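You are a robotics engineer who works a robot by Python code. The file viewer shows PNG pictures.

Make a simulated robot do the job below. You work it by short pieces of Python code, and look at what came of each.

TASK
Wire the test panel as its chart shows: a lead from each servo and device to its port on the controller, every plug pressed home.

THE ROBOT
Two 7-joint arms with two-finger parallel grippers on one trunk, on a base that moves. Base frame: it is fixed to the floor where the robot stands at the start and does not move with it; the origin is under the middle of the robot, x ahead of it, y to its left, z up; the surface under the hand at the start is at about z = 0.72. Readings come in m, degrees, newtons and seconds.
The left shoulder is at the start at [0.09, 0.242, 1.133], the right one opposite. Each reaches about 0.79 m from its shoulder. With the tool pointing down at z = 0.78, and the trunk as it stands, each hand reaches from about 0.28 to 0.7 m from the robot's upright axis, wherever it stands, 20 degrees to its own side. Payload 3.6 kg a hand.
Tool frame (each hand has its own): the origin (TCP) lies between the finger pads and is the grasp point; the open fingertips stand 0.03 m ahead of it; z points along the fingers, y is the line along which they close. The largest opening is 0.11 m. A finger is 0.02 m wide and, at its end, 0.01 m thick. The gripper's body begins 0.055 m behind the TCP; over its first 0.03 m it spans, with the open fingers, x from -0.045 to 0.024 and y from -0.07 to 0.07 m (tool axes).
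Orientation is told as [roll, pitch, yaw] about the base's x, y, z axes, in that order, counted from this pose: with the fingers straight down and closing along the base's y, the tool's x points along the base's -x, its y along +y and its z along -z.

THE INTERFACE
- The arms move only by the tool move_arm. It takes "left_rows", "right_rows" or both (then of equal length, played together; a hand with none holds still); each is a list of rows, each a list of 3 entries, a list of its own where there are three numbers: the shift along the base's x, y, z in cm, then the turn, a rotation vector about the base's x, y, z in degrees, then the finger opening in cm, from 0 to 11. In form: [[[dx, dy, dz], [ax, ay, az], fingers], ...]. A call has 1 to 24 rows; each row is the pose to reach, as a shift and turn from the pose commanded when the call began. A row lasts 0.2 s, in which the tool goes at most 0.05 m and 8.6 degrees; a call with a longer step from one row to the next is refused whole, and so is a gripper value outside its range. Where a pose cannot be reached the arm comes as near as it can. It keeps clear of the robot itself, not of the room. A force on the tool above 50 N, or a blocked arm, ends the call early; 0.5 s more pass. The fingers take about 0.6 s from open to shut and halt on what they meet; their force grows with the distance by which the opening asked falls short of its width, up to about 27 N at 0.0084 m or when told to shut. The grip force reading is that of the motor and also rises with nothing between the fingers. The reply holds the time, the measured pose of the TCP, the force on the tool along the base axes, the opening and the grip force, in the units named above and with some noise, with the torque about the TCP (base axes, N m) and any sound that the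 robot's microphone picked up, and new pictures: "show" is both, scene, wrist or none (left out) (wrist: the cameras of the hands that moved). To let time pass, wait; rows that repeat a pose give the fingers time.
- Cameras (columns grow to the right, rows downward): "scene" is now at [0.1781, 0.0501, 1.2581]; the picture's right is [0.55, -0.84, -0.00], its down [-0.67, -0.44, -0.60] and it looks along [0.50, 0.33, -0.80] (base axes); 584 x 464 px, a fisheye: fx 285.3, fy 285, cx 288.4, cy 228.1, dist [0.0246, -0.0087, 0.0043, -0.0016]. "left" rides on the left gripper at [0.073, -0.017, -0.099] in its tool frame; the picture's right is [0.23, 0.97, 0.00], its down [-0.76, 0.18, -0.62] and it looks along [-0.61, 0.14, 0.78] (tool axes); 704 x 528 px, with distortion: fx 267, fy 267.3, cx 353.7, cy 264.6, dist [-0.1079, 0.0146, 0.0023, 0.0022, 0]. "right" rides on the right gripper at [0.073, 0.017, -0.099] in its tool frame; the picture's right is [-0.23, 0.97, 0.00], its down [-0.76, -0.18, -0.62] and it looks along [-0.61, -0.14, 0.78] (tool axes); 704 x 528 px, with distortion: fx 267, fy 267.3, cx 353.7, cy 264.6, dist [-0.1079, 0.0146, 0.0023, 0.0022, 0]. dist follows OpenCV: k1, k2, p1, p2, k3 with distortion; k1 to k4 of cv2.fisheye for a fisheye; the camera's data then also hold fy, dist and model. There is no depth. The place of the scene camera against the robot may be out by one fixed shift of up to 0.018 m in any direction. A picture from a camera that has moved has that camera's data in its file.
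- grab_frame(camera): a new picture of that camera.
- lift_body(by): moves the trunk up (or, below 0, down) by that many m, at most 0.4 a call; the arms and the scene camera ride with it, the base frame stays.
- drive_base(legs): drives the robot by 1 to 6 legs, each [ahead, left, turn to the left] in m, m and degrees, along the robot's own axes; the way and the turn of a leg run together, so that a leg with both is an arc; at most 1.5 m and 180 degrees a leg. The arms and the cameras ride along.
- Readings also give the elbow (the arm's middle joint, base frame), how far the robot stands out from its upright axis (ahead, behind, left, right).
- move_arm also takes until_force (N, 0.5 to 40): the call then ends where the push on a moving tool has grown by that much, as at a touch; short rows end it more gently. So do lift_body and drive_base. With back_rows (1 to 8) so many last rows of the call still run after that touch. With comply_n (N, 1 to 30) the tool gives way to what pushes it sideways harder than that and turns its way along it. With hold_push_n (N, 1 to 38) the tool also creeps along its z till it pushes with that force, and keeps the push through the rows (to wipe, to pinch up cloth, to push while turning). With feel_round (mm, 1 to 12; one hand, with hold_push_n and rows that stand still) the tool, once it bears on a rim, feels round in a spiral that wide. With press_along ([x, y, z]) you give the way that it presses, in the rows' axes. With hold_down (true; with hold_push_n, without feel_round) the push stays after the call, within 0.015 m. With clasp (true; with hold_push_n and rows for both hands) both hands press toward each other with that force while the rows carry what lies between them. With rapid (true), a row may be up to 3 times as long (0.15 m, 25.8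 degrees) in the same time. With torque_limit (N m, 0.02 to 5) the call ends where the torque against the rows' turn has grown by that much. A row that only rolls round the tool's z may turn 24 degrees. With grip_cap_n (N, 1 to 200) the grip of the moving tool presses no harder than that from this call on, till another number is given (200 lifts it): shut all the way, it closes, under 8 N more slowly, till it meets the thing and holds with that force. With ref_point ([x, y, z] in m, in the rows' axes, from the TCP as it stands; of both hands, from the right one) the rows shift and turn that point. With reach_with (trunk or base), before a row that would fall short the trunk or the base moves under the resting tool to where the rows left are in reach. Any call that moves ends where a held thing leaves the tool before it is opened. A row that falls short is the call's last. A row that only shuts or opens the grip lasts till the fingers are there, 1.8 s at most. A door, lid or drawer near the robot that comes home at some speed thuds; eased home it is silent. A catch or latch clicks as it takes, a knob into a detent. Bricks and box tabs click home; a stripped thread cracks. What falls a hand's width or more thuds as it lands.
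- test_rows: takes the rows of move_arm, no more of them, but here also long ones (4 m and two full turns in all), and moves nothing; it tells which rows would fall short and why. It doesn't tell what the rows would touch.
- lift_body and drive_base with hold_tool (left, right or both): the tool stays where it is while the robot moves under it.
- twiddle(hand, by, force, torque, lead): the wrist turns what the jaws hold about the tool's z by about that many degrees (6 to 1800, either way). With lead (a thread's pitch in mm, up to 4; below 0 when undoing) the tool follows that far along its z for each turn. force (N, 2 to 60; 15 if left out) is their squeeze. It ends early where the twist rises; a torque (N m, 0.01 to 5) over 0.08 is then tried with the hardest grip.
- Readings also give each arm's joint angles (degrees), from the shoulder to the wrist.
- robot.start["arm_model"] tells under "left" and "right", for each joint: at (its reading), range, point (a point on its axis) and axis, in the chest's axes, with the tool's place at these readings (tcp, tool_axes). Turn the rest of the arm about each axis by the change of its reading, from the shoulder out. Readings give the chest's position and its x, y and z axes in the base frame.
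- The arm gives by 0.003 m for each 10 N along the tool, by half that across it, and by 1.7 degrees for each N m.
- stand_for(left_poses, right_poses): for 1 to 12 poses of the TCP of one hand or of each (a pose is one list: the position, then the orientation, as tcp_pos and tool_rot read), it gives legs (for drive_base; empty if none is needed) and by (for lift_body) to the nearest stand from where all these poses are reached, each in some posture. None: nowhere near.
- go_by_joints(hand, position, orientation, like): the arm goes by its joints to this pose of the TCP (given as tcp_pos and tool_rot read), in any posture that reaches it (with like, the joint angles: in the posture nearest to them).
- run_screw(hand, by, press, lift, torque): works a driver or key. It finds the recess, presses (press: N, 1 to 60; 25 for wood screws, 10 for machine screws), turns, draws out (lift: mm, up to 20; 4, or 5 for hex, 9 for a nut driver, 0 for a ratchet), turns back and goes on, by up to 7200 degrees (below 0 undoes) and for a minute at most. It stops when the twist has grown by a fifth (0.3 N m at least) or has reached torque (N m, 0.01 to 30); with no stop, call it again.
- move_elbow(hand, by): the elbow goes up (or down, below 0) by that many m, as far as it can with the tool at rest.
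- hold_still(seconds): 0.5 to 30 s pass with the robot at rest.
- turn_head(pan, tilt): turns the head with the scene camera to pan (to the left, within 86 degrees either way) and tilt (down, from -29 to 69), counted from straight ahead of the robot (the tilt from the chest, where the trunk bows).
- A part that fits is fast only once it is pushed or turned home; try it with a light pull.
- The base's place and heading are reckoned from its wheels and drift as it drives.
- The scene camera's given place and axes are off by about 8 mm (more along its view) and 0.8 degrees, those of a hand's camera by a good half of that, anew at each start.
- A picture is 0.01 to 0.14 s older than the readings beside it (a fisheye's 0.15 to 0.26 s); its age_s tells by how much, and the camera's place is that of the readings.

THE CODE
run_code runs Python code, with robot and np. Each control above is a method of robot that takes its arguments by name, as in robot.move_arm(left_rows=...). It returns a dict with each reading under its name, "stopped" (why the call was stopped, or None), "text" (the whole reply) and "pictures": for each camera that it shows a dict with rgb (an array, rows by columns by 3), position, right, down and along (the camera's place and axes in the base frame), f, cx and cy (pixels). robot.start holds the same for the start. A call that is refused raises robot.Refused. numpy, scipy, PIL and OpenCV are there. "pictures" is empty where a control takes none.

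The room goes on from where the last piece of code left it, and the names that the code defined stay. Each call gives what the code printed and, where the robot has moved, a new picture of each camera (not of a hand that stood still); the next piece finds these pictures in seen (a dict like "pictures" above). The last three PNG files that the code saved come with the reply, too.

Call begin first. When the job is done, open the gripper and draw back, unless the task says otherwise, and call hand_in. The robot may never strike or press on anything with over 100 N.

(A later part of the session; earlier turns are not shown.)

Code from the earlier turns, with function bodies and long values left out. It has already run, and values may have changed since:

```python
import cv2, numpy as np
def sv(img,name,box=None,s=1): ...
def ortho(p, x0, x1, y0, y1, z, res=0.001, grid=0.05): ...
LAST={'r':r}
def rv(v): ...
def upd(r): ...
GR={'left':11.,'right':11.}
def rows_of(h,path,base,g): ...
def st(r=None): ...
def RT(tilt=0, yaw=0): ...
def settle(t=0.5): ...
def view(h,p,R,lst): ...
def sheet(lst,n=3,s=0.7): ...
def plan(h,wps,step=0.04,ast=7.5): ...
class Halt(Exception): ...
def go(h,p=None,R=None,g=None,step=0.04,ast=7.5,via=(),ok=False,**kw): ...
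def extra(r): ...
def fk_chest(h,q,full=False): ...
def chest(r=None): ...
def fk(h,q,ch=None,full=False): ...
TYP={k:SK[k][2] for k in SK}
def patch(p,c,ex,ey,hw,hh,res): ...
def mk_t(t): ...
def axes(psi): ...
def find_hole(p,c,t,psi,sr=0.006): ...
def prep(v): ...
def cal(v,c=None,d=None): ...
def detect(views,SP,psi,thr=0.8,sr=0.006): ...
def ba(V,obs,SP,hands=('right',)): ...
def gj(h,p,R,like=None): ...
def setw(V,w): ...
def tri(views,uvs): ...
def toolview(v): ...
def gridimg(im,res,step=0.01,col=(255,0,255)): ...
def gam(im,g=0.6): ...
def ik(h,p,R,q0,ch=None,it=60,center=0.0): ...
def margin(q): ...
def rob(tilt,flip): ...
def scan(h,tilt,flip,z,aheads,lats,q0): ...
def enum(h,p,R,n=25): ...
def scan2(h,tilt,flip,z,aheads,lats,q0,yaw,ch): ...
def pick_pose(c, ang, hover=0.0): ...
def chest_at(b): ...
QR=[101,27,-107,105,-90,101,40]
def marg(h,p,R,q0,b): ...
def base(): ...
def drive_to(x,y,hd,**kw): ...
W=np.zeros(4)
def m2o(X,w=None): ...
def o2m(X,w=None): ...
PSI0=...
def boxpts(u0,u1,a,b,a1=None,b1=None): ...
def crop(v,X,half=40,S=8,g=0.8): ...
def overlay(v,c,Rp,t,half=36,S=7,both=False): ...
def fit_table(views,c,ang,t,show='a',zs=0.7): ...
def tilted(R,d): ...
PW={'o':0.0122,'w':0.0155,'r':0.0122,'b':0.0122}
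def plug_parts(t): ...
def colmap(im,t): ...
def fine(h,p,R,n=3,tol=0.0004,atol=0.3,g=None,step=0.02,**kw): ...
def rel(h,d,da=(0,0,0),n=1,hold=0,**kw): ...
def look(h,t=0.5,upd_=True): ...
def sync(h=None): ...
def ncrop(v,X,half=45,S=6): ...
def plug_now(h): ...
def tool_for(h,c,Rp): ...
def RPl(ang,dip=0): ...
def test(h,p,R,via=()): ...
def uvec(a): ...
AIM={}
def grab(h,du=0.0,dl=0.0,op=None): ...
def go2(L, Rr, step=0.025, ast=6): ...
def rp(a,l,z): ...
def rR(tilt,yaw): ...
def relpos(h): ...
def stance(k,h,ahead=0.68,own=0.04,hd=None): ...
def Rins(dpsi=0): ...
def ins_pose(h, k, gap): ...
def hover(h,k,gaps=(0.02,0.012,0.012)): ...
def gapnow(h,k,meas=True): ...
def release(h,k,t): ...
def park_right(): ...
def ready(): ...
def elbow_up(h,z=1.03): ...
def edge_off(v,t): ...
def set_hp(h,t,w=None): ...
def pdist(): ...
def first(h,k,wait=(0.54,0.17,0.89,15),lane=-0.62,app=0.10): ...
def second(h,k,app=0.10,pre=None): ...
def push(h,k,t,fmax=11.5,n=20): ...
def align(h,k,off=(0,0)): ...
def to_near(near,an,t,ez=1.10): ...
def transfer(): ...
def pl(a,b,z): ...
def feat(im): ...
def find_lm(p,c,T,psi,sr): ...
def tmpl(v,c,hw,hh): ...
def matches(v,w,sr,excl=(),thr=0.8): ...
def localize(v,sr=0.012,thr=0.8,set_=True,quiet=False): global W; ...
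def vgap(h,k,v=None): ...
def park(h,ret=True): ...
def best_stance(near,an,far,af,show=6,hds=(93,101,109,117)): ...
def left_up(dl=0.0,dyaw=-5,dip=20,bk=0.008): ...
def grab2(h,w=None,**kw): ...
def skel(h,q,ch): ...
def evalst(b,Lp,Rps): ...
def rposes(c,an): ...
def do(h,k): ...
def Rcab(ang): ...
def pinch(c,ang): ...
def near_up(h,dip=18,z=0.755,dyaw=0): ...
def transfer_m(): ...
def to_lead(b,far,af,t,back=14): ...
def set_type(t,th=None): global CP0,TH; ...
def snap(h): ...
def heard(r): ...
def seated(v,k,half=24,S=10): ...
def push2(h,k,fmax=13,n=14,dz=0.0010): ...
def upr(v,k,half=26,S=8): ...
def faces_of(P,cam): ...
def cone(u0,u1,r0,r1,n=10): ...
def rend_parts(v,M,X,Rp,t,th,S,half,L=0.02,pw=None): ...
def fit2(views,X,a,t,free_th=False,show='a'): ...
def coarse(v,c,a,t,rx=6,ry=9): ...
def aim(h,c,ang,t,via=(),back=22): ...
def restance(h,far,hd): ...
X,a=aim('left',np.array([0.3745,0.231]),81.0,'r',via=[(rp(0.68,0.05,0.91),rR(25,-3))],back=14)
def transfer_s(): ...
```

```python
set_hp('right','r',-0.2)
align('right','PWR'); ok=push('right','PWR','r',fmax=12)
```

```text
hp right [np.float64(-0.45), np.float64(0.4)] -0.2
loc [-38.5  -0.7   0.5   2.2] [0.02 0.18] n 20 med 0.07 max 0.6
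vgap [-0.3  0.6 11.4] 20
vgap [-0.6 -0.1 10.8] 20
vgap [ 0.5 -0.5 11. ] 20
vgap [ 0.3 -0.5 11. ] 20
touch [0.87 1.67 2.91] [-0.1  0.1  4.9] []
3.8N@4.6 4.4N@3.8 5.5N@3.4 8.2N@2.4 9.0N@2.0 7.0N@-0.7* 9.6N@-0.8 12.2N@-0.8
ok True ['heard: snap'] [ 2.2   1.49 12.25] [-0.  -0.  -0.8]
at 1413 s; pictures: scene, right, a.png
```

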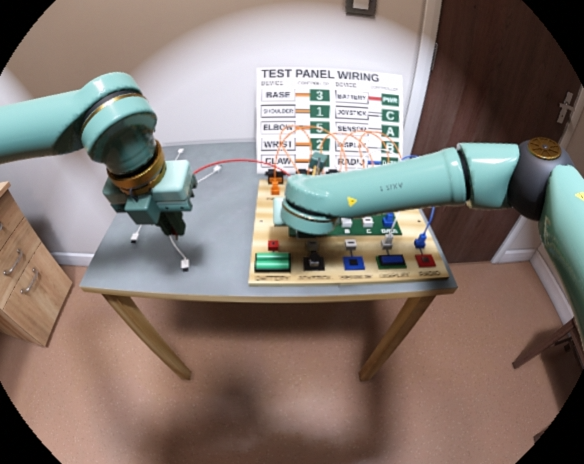

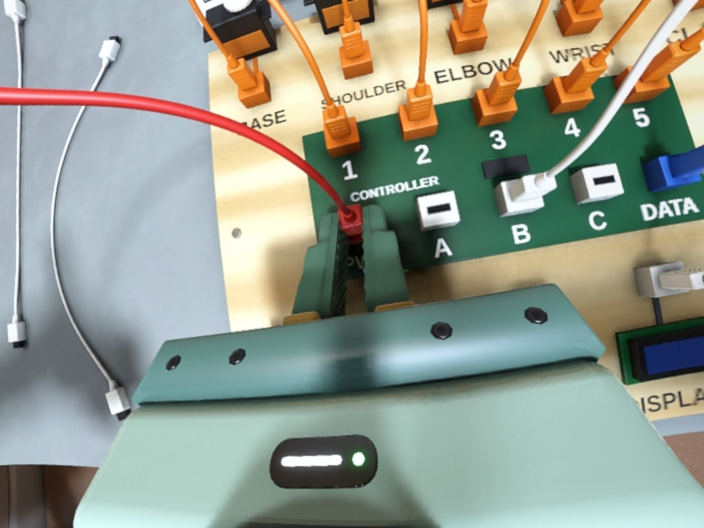

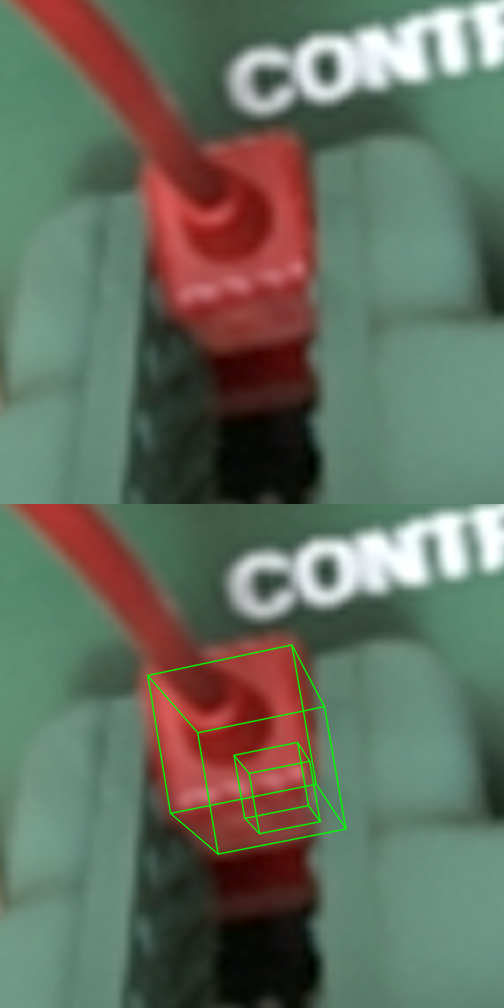

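```python
def repress(h,k,up=0.003,fmax=12):
    t=TYP[k]
    for i in range(3):
        F=np.array(settle()[h+'_mean force'])
        if F[2]<2.5: break
        rel(h,np.r_[F[:2]*0.0001,(F[2]-1)*0.00033],hold=3)
    g0=vgap(h,k)[0]
    GR[h]=round(PW[t]*100+0.7,1); rel(h,[0,0,0],hold=3); settle(); sync(h)
    rel(h,[0,0,up],n=2,hold=2)
    for i in range(3):
        e,n=vgap(h,k); e=e-g0-[0,0,up*1000]
        if np.linalg.norm(e)<0.7 or i==2: break
        rel(h,rv([0,0,PSI0+W[3]])@(-0.8*e/1000)); settle()
    GR[h]=0; r=rel(h,[0,0,0],hold=4); F=np.array(r[h+'_mean force']); print('regrip',r[h+'_finger_gap'],F,vgap(h,k)[0],heard(r))
    log=[]
    for i in range(10):
        r=rel(h,np.r_[np.clip(F[:2]*0.00008,-0.0004,0.0004),-0.001],hold=4); F=np.array(r[h+'_mean force']); g=vgap(h,k)[0]
        log.append('%.1fN@%.1f%s'%(F[2],g[2],'*' if heard(r) else ''))
        if F[2]>fmax or np.linalg.norm(F[:2])>7: break
    print(' '.join(log),F)
repress('right','PWR')
```

```text
regrip 0.011 [-0.14 -0.1  -0.09] [ 0.5 -0.4  2.2] []
1.9N@2.2 3.6N@2.2 5.6N@2.1 6.5N@1.6 8.4N@0.9 9.6N@0.9 11.8N@0.9 13.3N@0.9 [-0.07  0.95 13.29]
at 1431 s; pictures: scene
```

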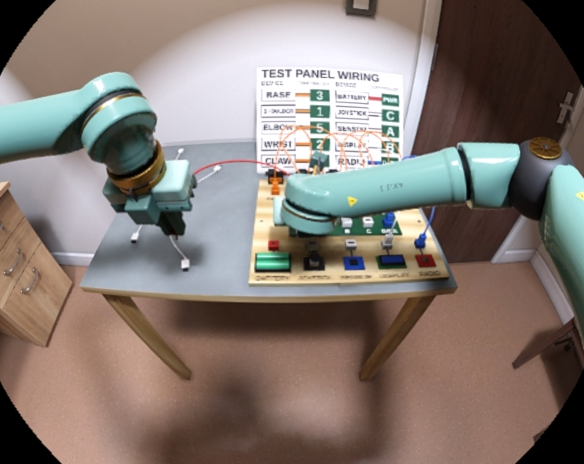

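```python
release('right','PWR','r'); park('right')
second('left','BATTERY')
print(edge_off(snap('left'),'r'))
align('left','BATTERY'); ok=push('left','BATTERY','r',fmax=12)
```

```text
unloaded [-0.17, -1.11, 1.61]
open 0.021 [-0.05, 0.05, 0.26] 0.0]
0.0]
drive [0.7211, -0.6253, 86.6] 
loc [-39.1   0.3   0.2   2.3] [-0.07  0.09] n 16 med 0.06 max 0.2
loc [-39.    0.5  -0.1   2.4] [-0.13 -0.08] n 18 med 0.06 max 0.3
loc [-38.7   0.9   1.    2.4] [-0.02  0.02] n 18 med 0.10 max 0.3
[117.6, 13.7, -115.4, 92.9, -149.8, 74.6, 75.7] [0.49, 0.14, 0.13]
[np.float64(0.05), np.float64(1.5)]
loc [-39.   -0.1   0.5   2.1] [-0.23  0.33] n 18 med 0.10 max 0.3
vgap [-0.4  0.8 12.6] 18
vgap [-0.2  0.1 12.9] 18
STOPPED: stopped in row 10 (left hand): the force on the tool changed by as much as was asked; the commanded pose now lies on the row's line, as far along as the tool got
touch [-0.19  1.76  0.03] [0.2 0.6 6. ] []
2.0N@5.9 4.8N@5.9 4.9N@5.2 5.8N@4.8 7.6N@4.2 8.9N@3.5 6.6N@1.7 7.0N@0.1* 9.3N@-0.4 10.1N@-0.4 12.1N@-0.4
ok True ['heard: snap'] [ 0.15  1.47 12.08] [ 0.2  0.2 -0.4]
at 1470 s; pictures: scene, right, left, a.png
```

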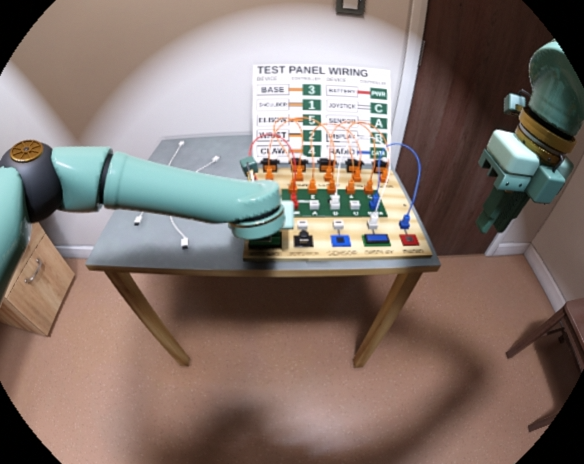

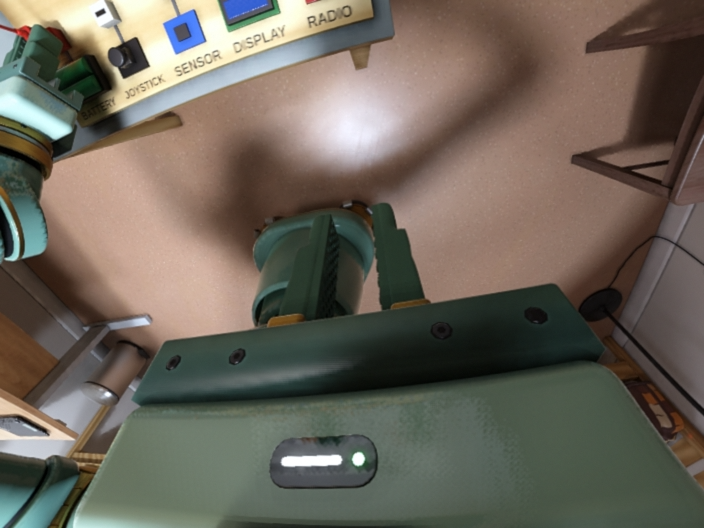

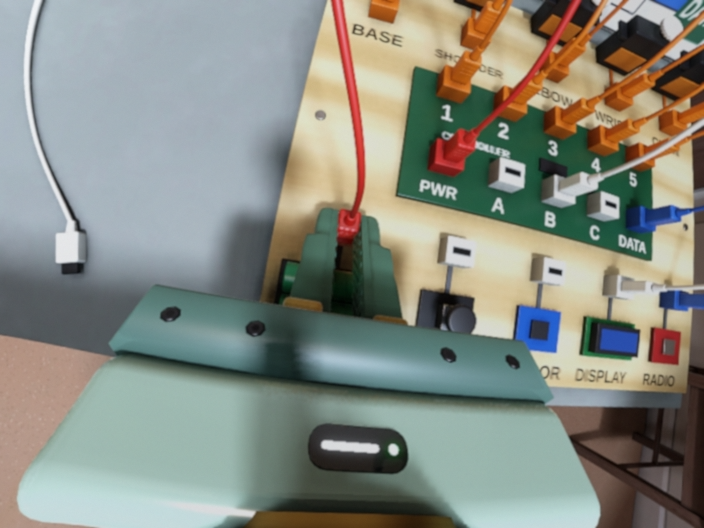

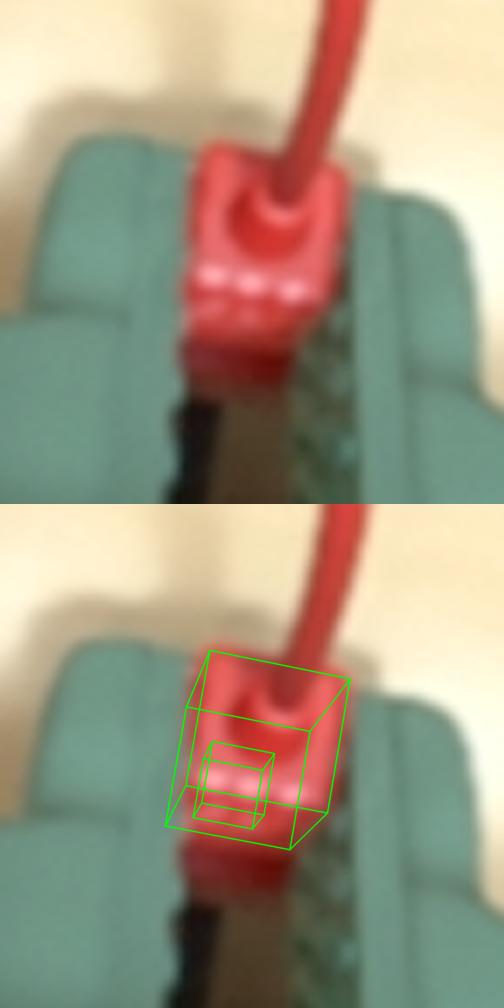

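```python
repress('left','BATTERY')
release('left','BATTERY','r'); park('left')
```

```text
regrip 0.0109 [-0.48 -1.21 -0.06] [0.3 1.  2.7] []
2.7N@2.7 5.3N@2.7 8.3N@2.6 8.7N@2.6 10.2N@2.6 10.0N@2.6 11.8N@2.6 13.7N@2.6 [-0.57 -0.44 13.69]
unloaded [0.96, -1.04, 2.43]
open 0.0209 [0.32, -0.23, 0.53] .0]
.0]
at 1499 s; pictures: scene, left
```

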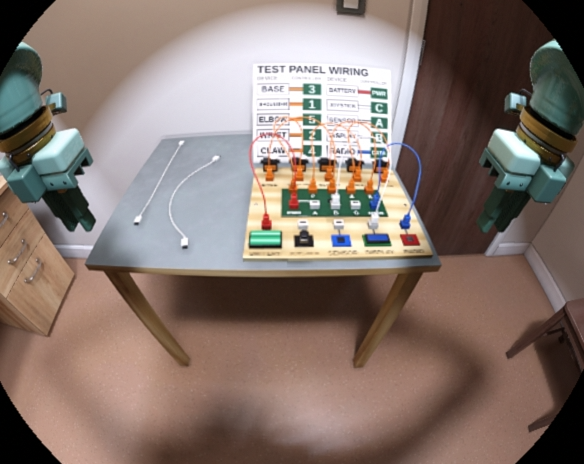

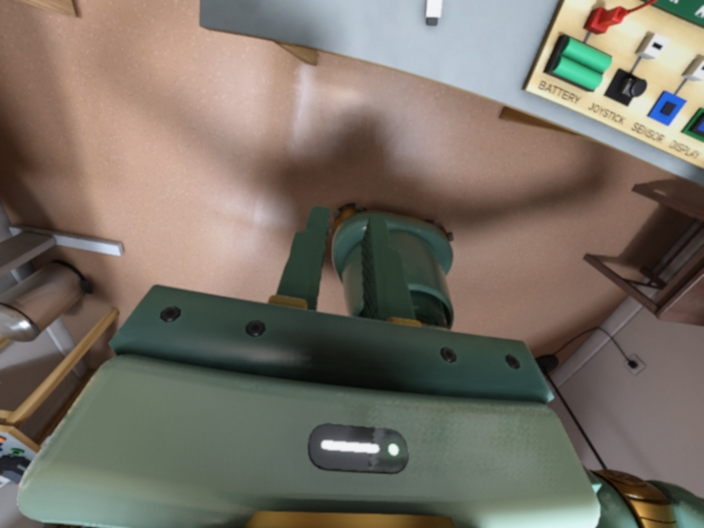

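```python
ready(); set_type('w')
near=np.array([0.439,0.134]); 
for b in [(0.53,-0.285,98),(0.55,-0.27,100),(0.50,-0.30,95),(0.56,-0.26,103)]:
    print(b,round(np.hypot(b[0]-0.36,b[1]-0.025),3),[marg('right',*P,QR,b) [0] for P in rposes(near,-94)], rv([0,0,-b[2]])@np.r_[near-b[:2],0])
```

```text
(0.53, -0.285, 98) 0.354 [np.float64(31.65755256347191), np.float64(27.22307481355542)] [0.4276 0.0318 0.    ]
(0.55, -0.27, 100) 0.351 [np.float64(31.794016865336303), np.float64(28.272461683452203)] [0.4171 0.0392 0.    ]
(0.5, -0.3, 95) 0.354 [np.float64(31.31708875859544), np.float64(25.738735153696474)] [0.4377 0.0229 0.    ]
(0.56, -0.26, 103) 0.348 [np.float64(35.0665286164369), np.float64(32.37589514793507)] [0.4111 0.0293 0.    ]
at 1505 s; pictures: scene, right, left
```

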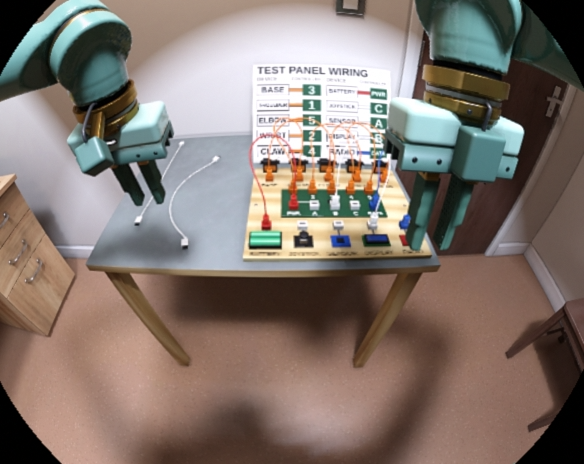

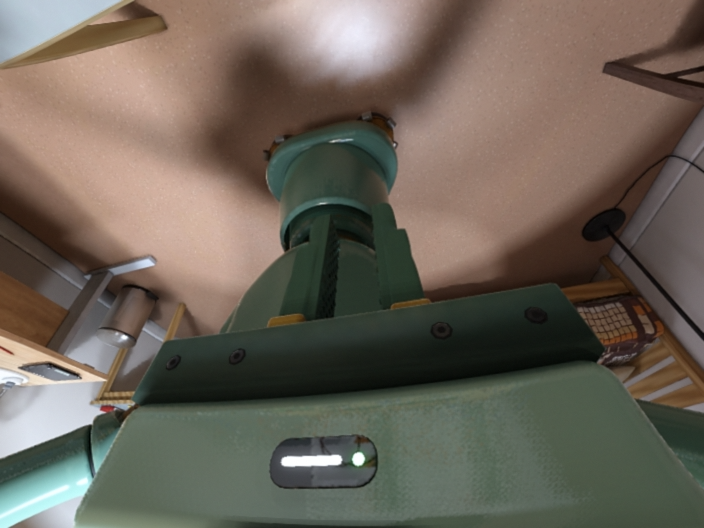

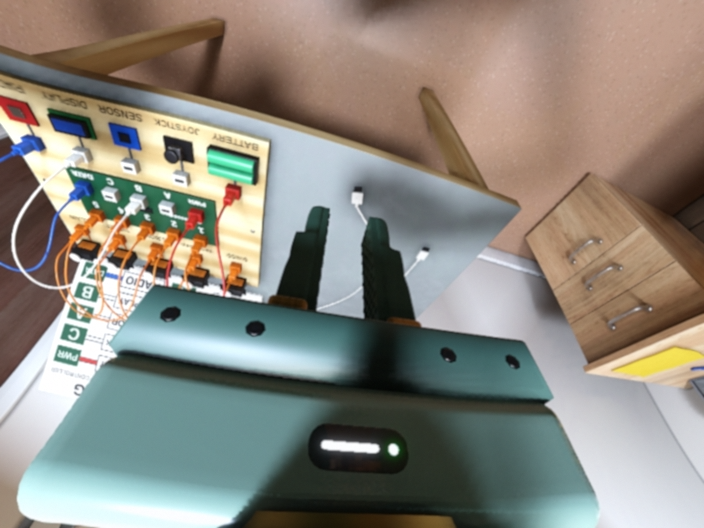

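```python
b=m2o([0.52,-0.295,0]); drive_to(b[0],base()[1],97+W[3]); drive_to(b[0],b[1],97+W[3])
v=look('right'); localize(v)
c=m2o([0.439,0.134,0.72]); print(c,o2m([*base()[:2],0]),LAST['r']['chest position'])
sv(ortho(v,0.33,0.60,0.0,0.25,0.724,0.0005,0.02),'a')
```

```text
drive [0.4969, -0.6263, 99.4] 
drive [0.4955, -0.3038, 99.3] 
loc [-36.8  -0.7  -0.1   1.9] [ 0.04 -0.06] n 13 med 0.12 max 0.6
[0.4038 0.1173 0.7199] [ 0.5167 -0.2901  0.0001] [0.48, -0.1879, 1.0281]
at 1515 s; pictures: scene, right, left, a.png
```

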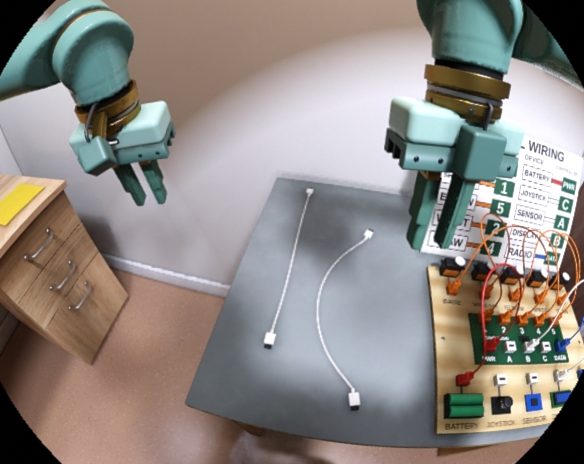

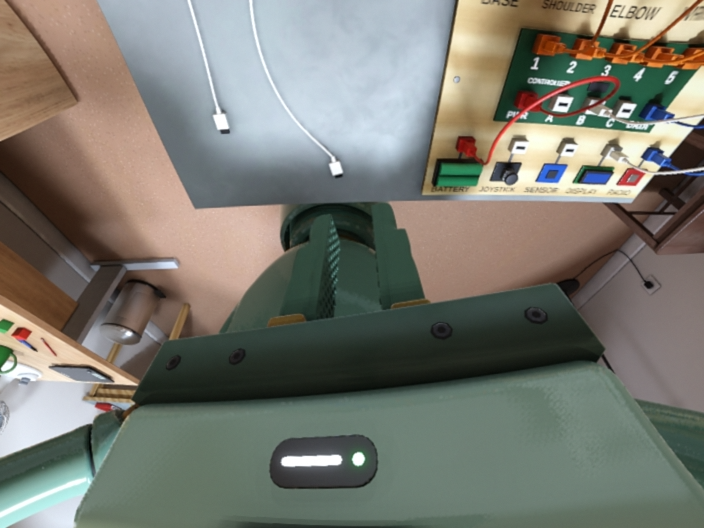

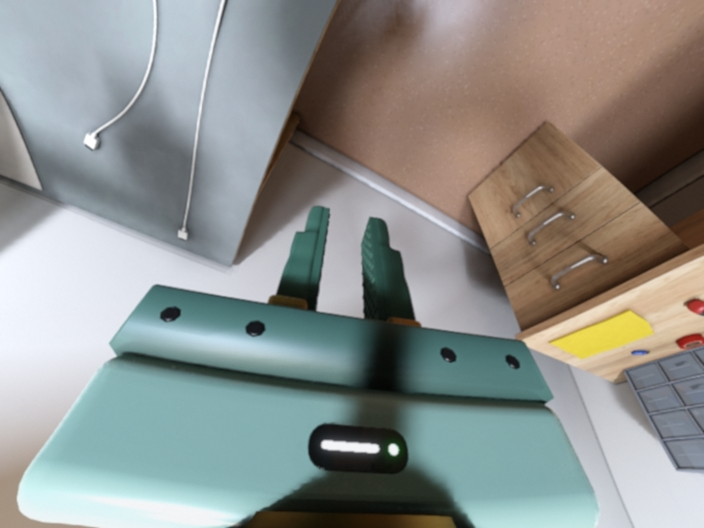

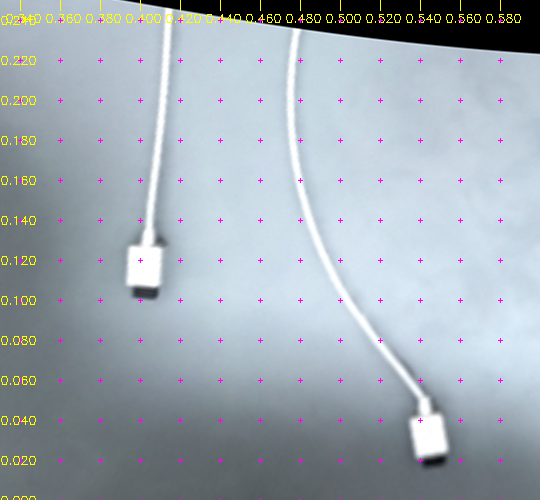

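```python
go('left',rp(0.55,0.25,0.97),rR(10,5),g=4.5)
to_near(o2m([0.4025,0.116,0.72])[:2],-92.5-W[3],'w',ez=1.08)
```

```text
fit2 [0.4039 0.1175 0.7239] ang -93.4 th 0.0080 res 0.060 [-0.0958 -0.0214 -0.0975 -0.3113]
fit2 [0.4044 0.1174 0.7239] ang -93.7 th 0.0080 res 0.151 [ 0.4625 -0.0639 -0.0924 -0.0754]
[101.6, 6.2, -102.5, 69.8, -80.4, 107.9, 35.9]
[0.671, 0.1747, 0.9735]
at 1521 s; pictures: scene, right, left, a.png
```

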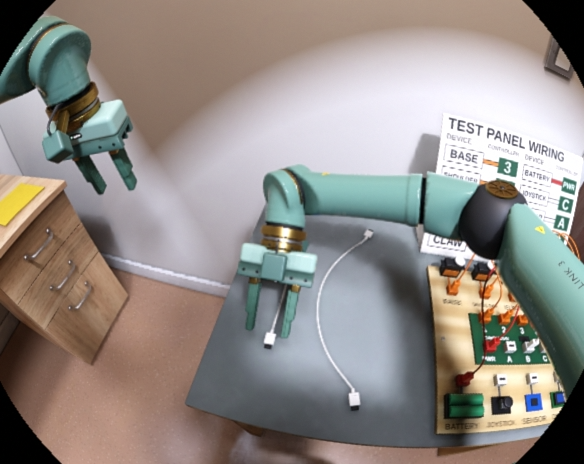

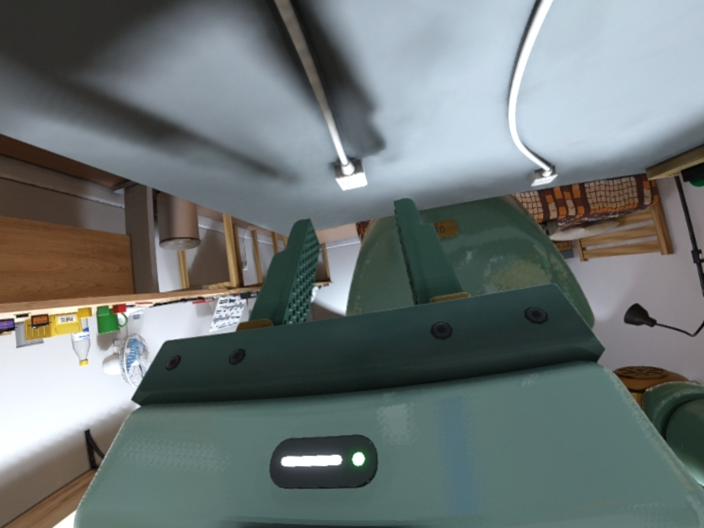

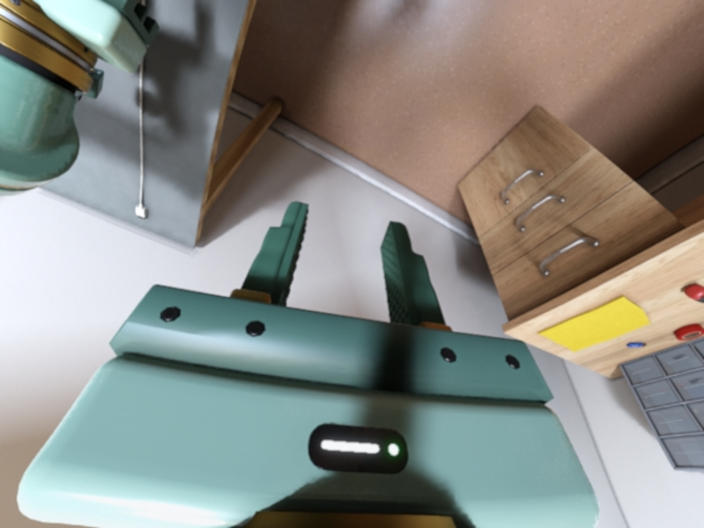

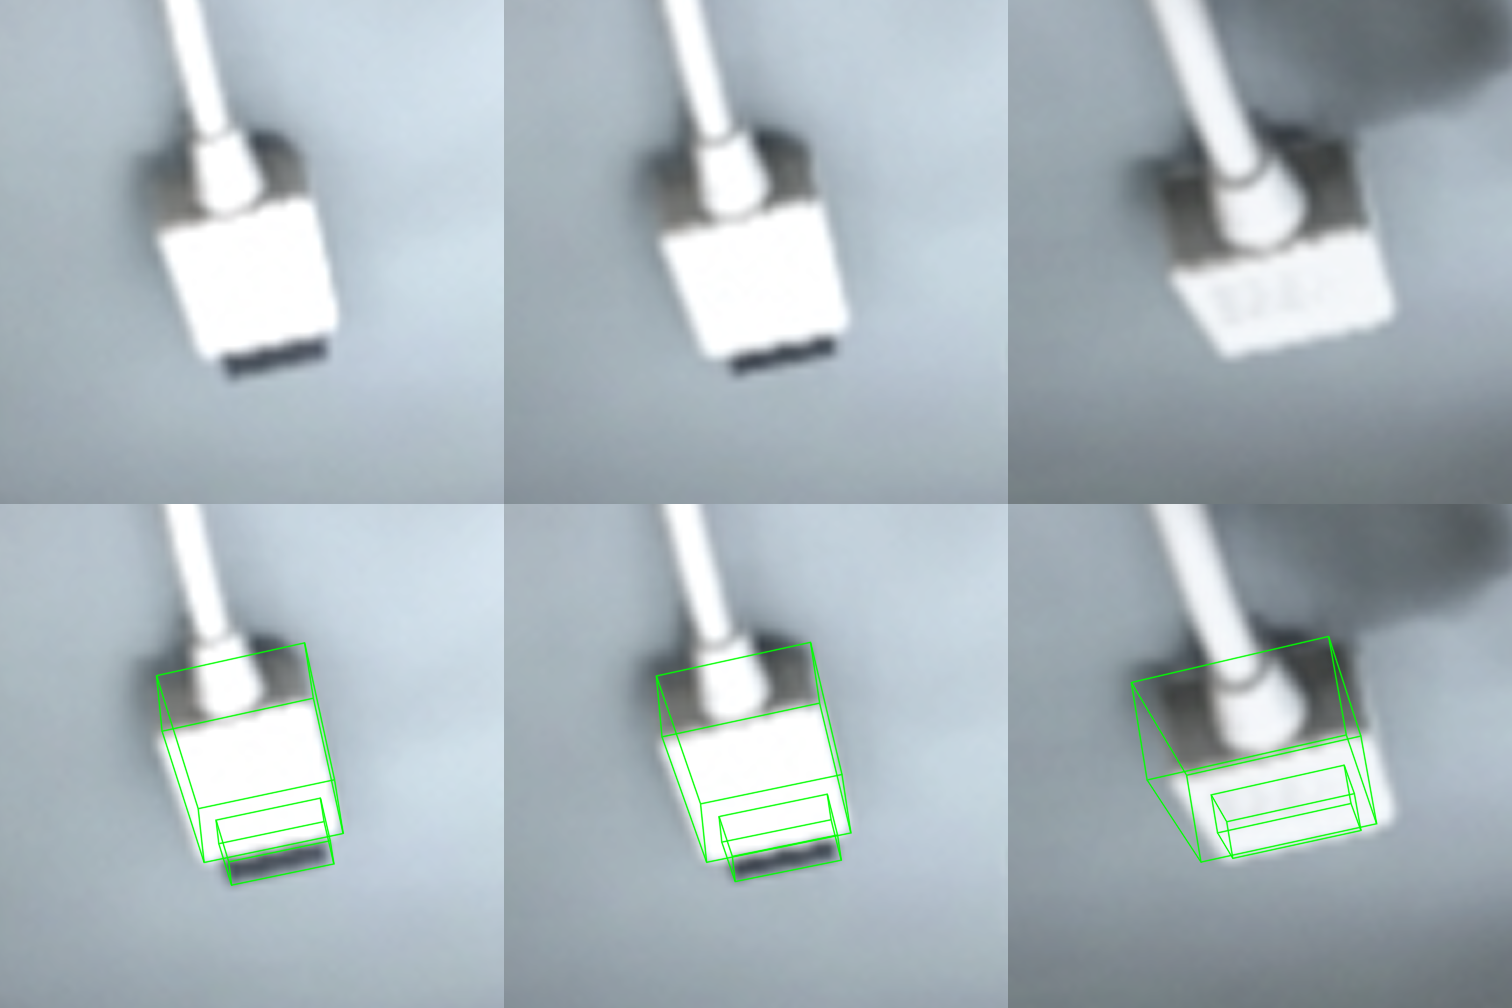

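```python
elbow_up('right',1.04)
grab2('right',du=-0.001,dl=0.0005)
```

```text
elbow 0.9735 [0.6398, 0.1712, 1.0442] [116.0, -0.7, -128.0, 69.8, -49.1, 94.8, 27.2]
STOPPED: stopped in row 6 (right hand): the force on the tool changed by as much as was asked; the commanded pose now lies on the row's line, as far along as the tool got
touch dz 1.5 mm [0.08, 0.0, 0.37]
gap 0.0148 27.4 [-0.2, -0.3, 1.3]
[-0.45  0.45  0.25  0.7 ]
hp right [np.float64(0.25), np.float64(0.7)] 0.35
at 1530 s; pictures: scene, right, b.png
```

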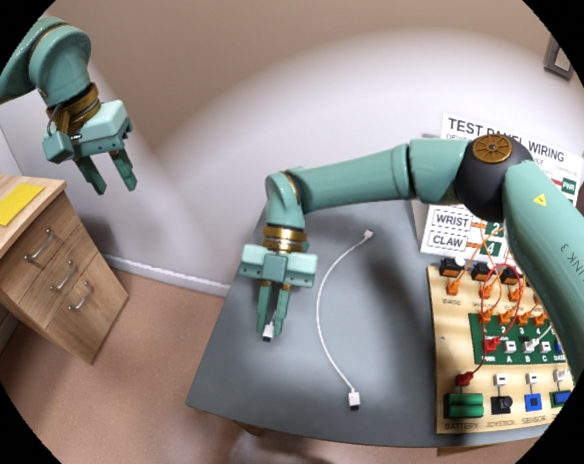

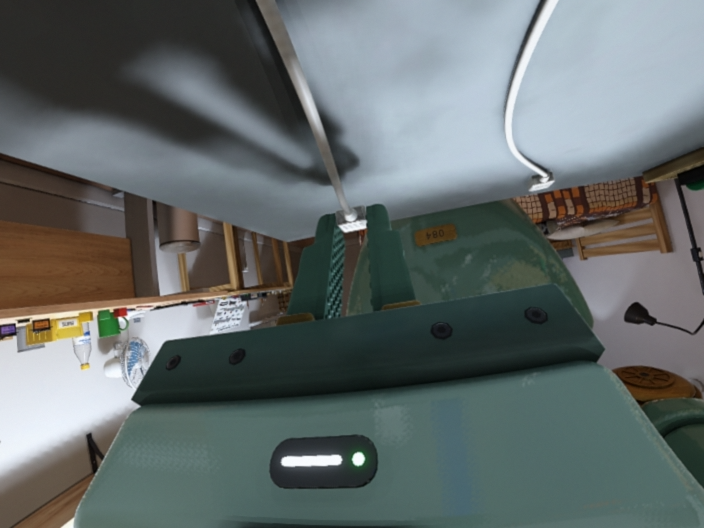

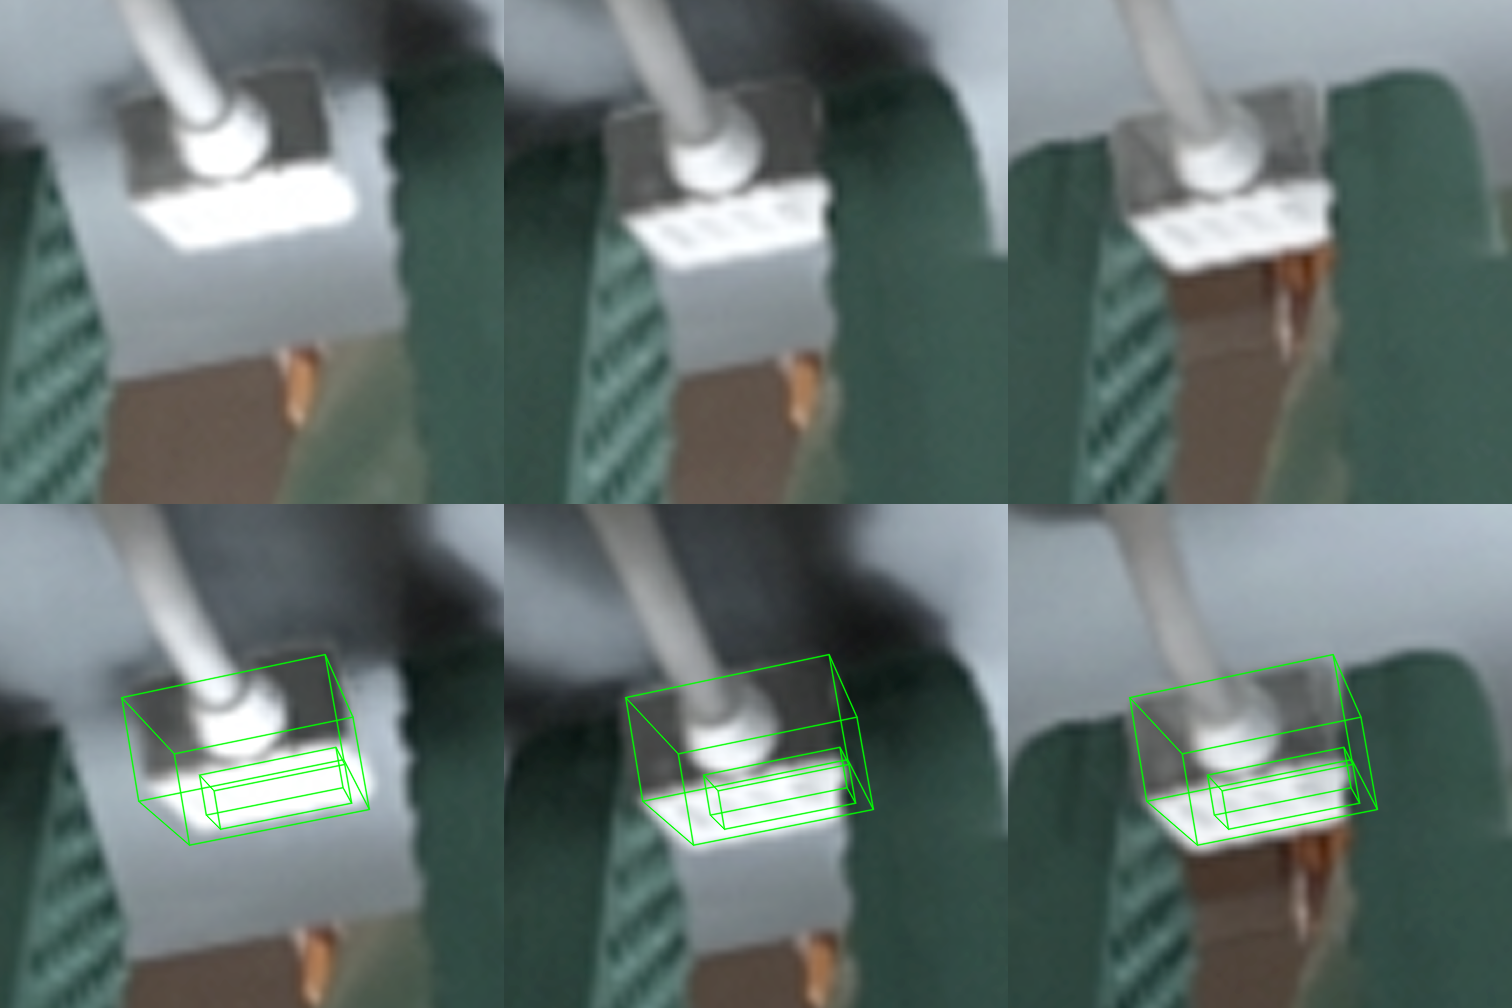

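```python
set_hp('right','w',0.2)
near_up('right',10,0.752,-1)
b=base(); drive_to(b[0]-0.025,b[1]-0.26,b[2])
c=plug_now('right')[0]; print(c,base(),relpos('right'))
go('right',*tool_for('right',[c[0],c[1]+0.003,0.75],RPl(-92,28)),step=0.01,ast=4)
b=base(); drive_to(b[0],b[1],93,hold_tool='right')
go('left',rp(0.60,0.19,0.95),rR(15,0),g=4.5)
v=look('left')
sv(ortho(v,0.30,0.55,0.05,0.40,0.724,0.0006,0.025),'a')
```

```text
hp right [np.float64(0.25), np.float64(0.7)] 0.2
drive [0.4729, -0.5628, 99.6] 
[ 0.3762 -0.1392  0.7508] [ 0.4729 -0.5623 99.6   ] [0.4483 0.0202 0.7768]
drive [0.4744, -0.564, 92.8]
at 1540 s; pictures: scene, right, left, a.png
```

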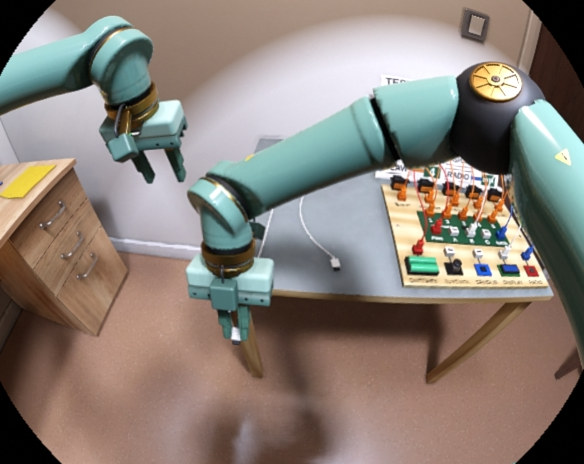

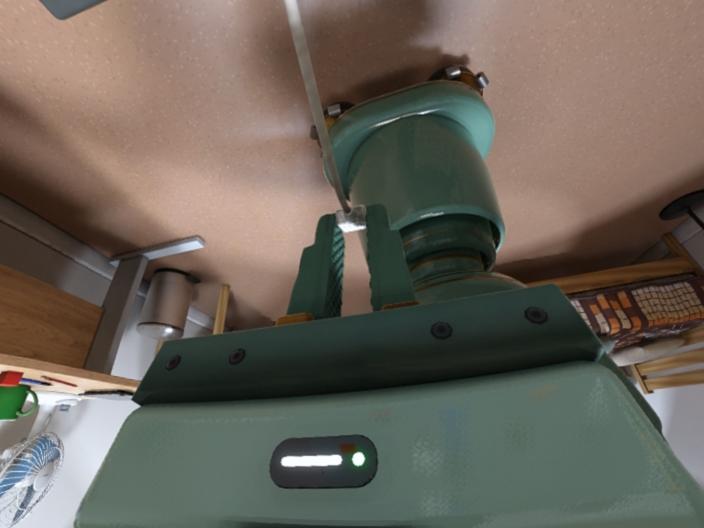

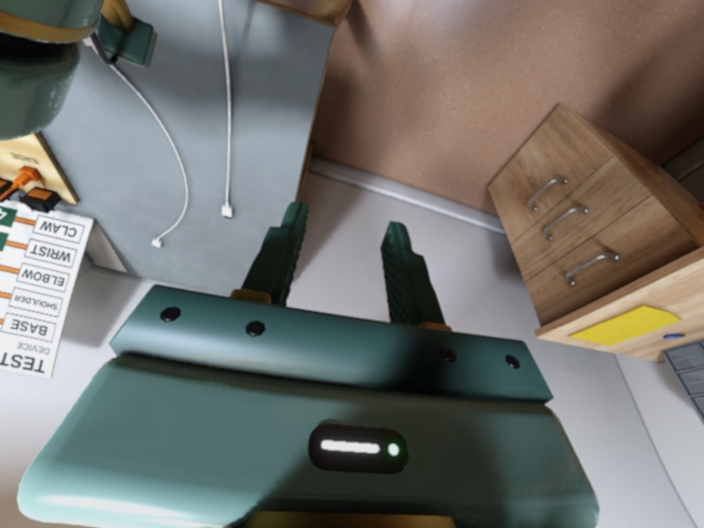

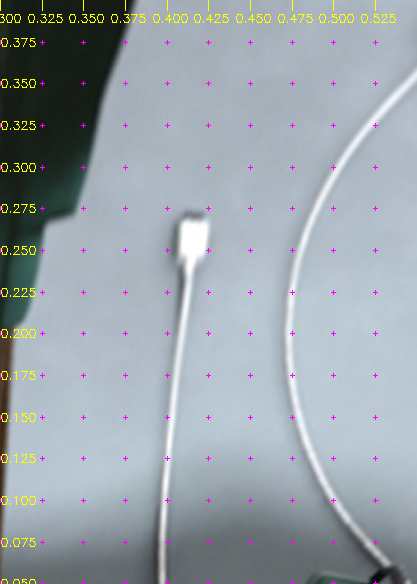

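```python
restance('right',(0.415,0.255),92.3)
print(LAST['r']['right_elbow'])
r=upd(robot.move_elbow(hand='right',by=float(1.02-LAST['r']['right_elbow'][2]))); print(r['right_elbow'],r['right_joint angles']); settle(); sync()
X,a=aim('left',np.array([0.4135,0.2545]),84.0,'w',via=[(rp(0.68,0.05,0.91),rR(25,-3))],back=14)
```

```text
drive [0.446, -0.4885, 92.8] 
[0.362  0.0506 0.7792] [131.9, -5.1, -123.4, 104.9, -62.3, 59.2, 69.7] [ 0.3771 -0.1364  0.7497]
[0.6131, -0.0535, 1.1282]
[0.6617, -0.0278, 1.0235] [109.8, 4.4, -103.0, 104.8, -97.3, 86.6, 75.1]
fit2 [0.4122 0.2548 0.724 ] ang 85.2 th 0.0080 res 0.060 [ 0.1657  0.3211 -0.0476  0.3841]
fit2 [0.4122 0.2541 0.7241] ang 85.7 th 0.0080 res 0.070 [ 0.06   -0.7114  0.1149  0.1961]
[111.6, 4.4, -119.4, 73.2, -149.6, 57.3, -104.1]
at 1550 s; pictures: scene, left, a.png
```

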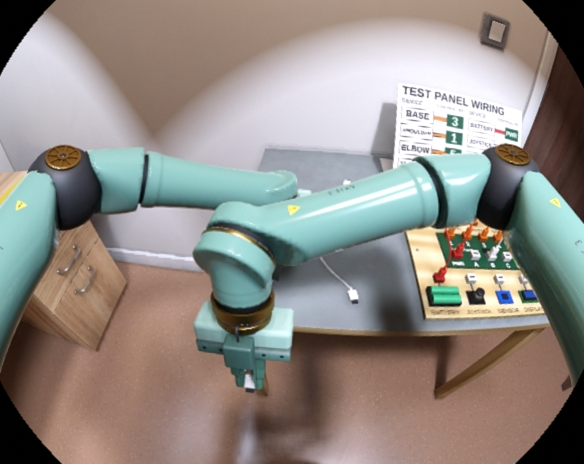

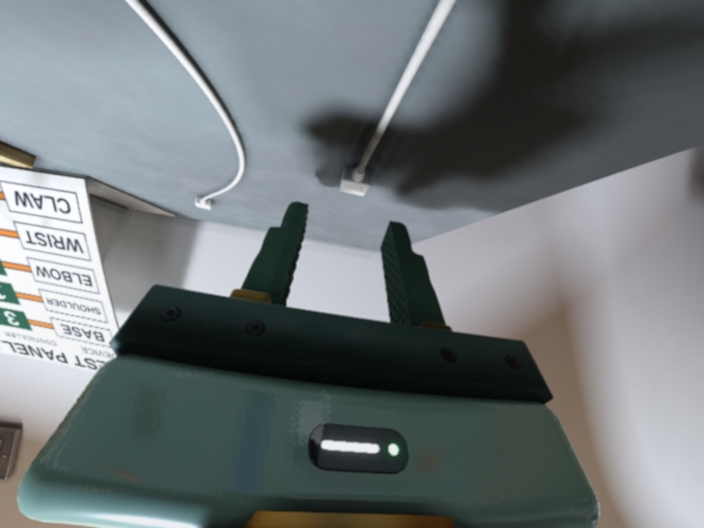

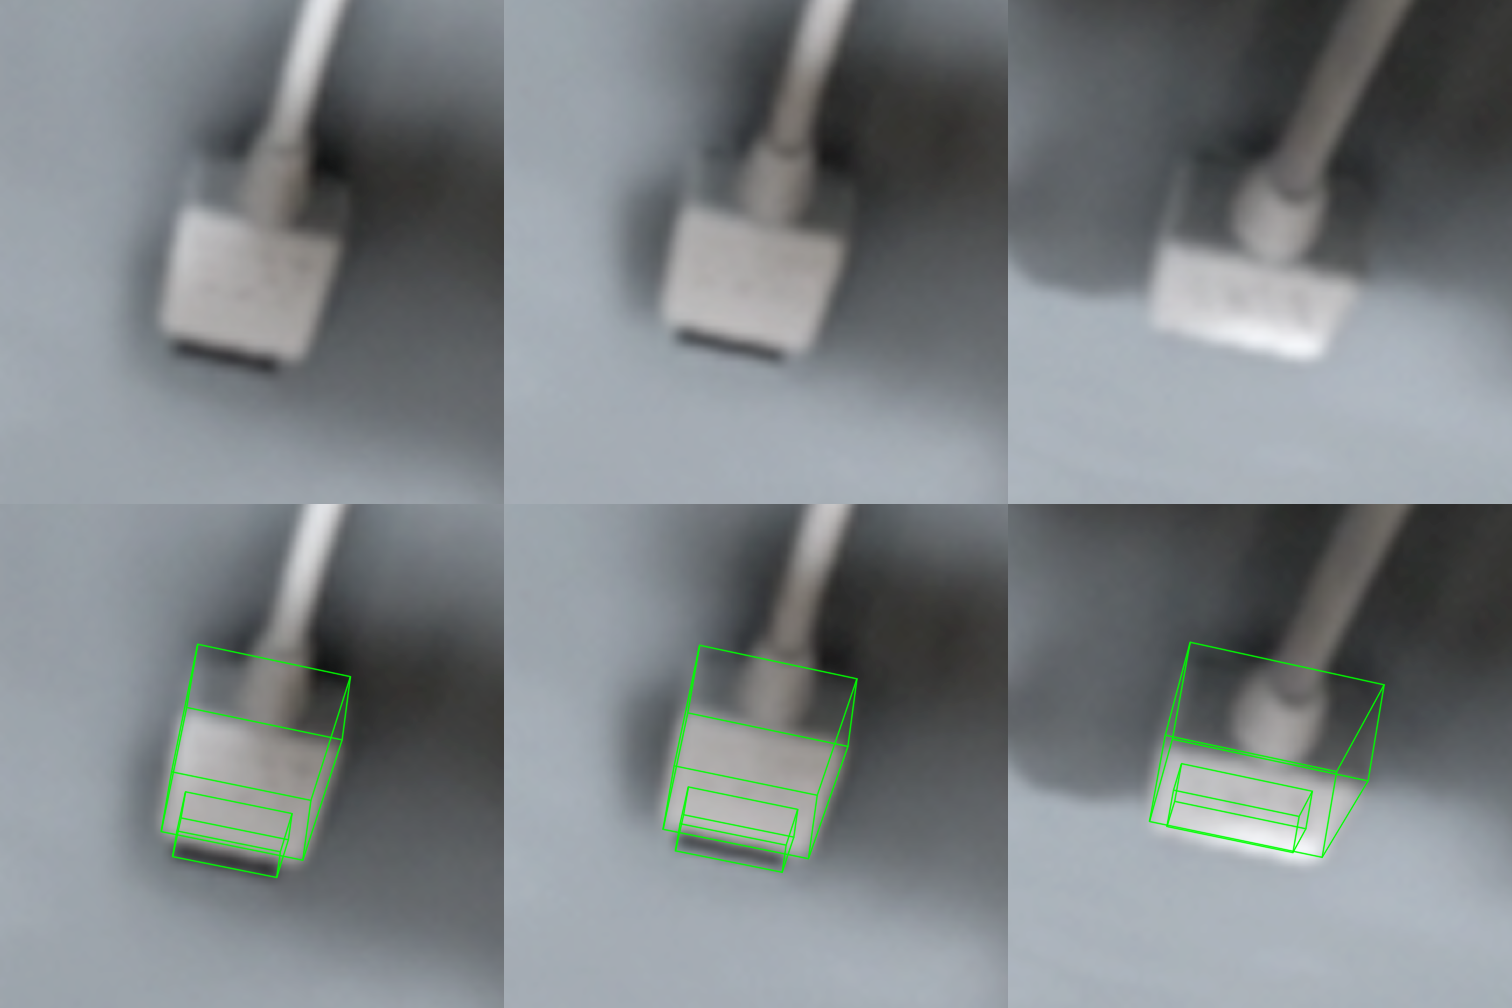

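```python
grab2('left',du=-0.0005)
```

```text
STOPPED: stopped in row 11 (left hand): the force on the tool changed by as much as was asked; the commanded pose now lies on the row's line, as far along as the tool got
touch dz 0.3 mm [0.18, -0.12, 0.0]
gap 0.015 26.8 [-0.6, 0.7, 0.0]
[1.15 0.5  0.5  0.55]
hp left [np.float64(0.5), np.float64(0.55)] 0.525
at 1559 s; pictures: scene, left, b.png
```

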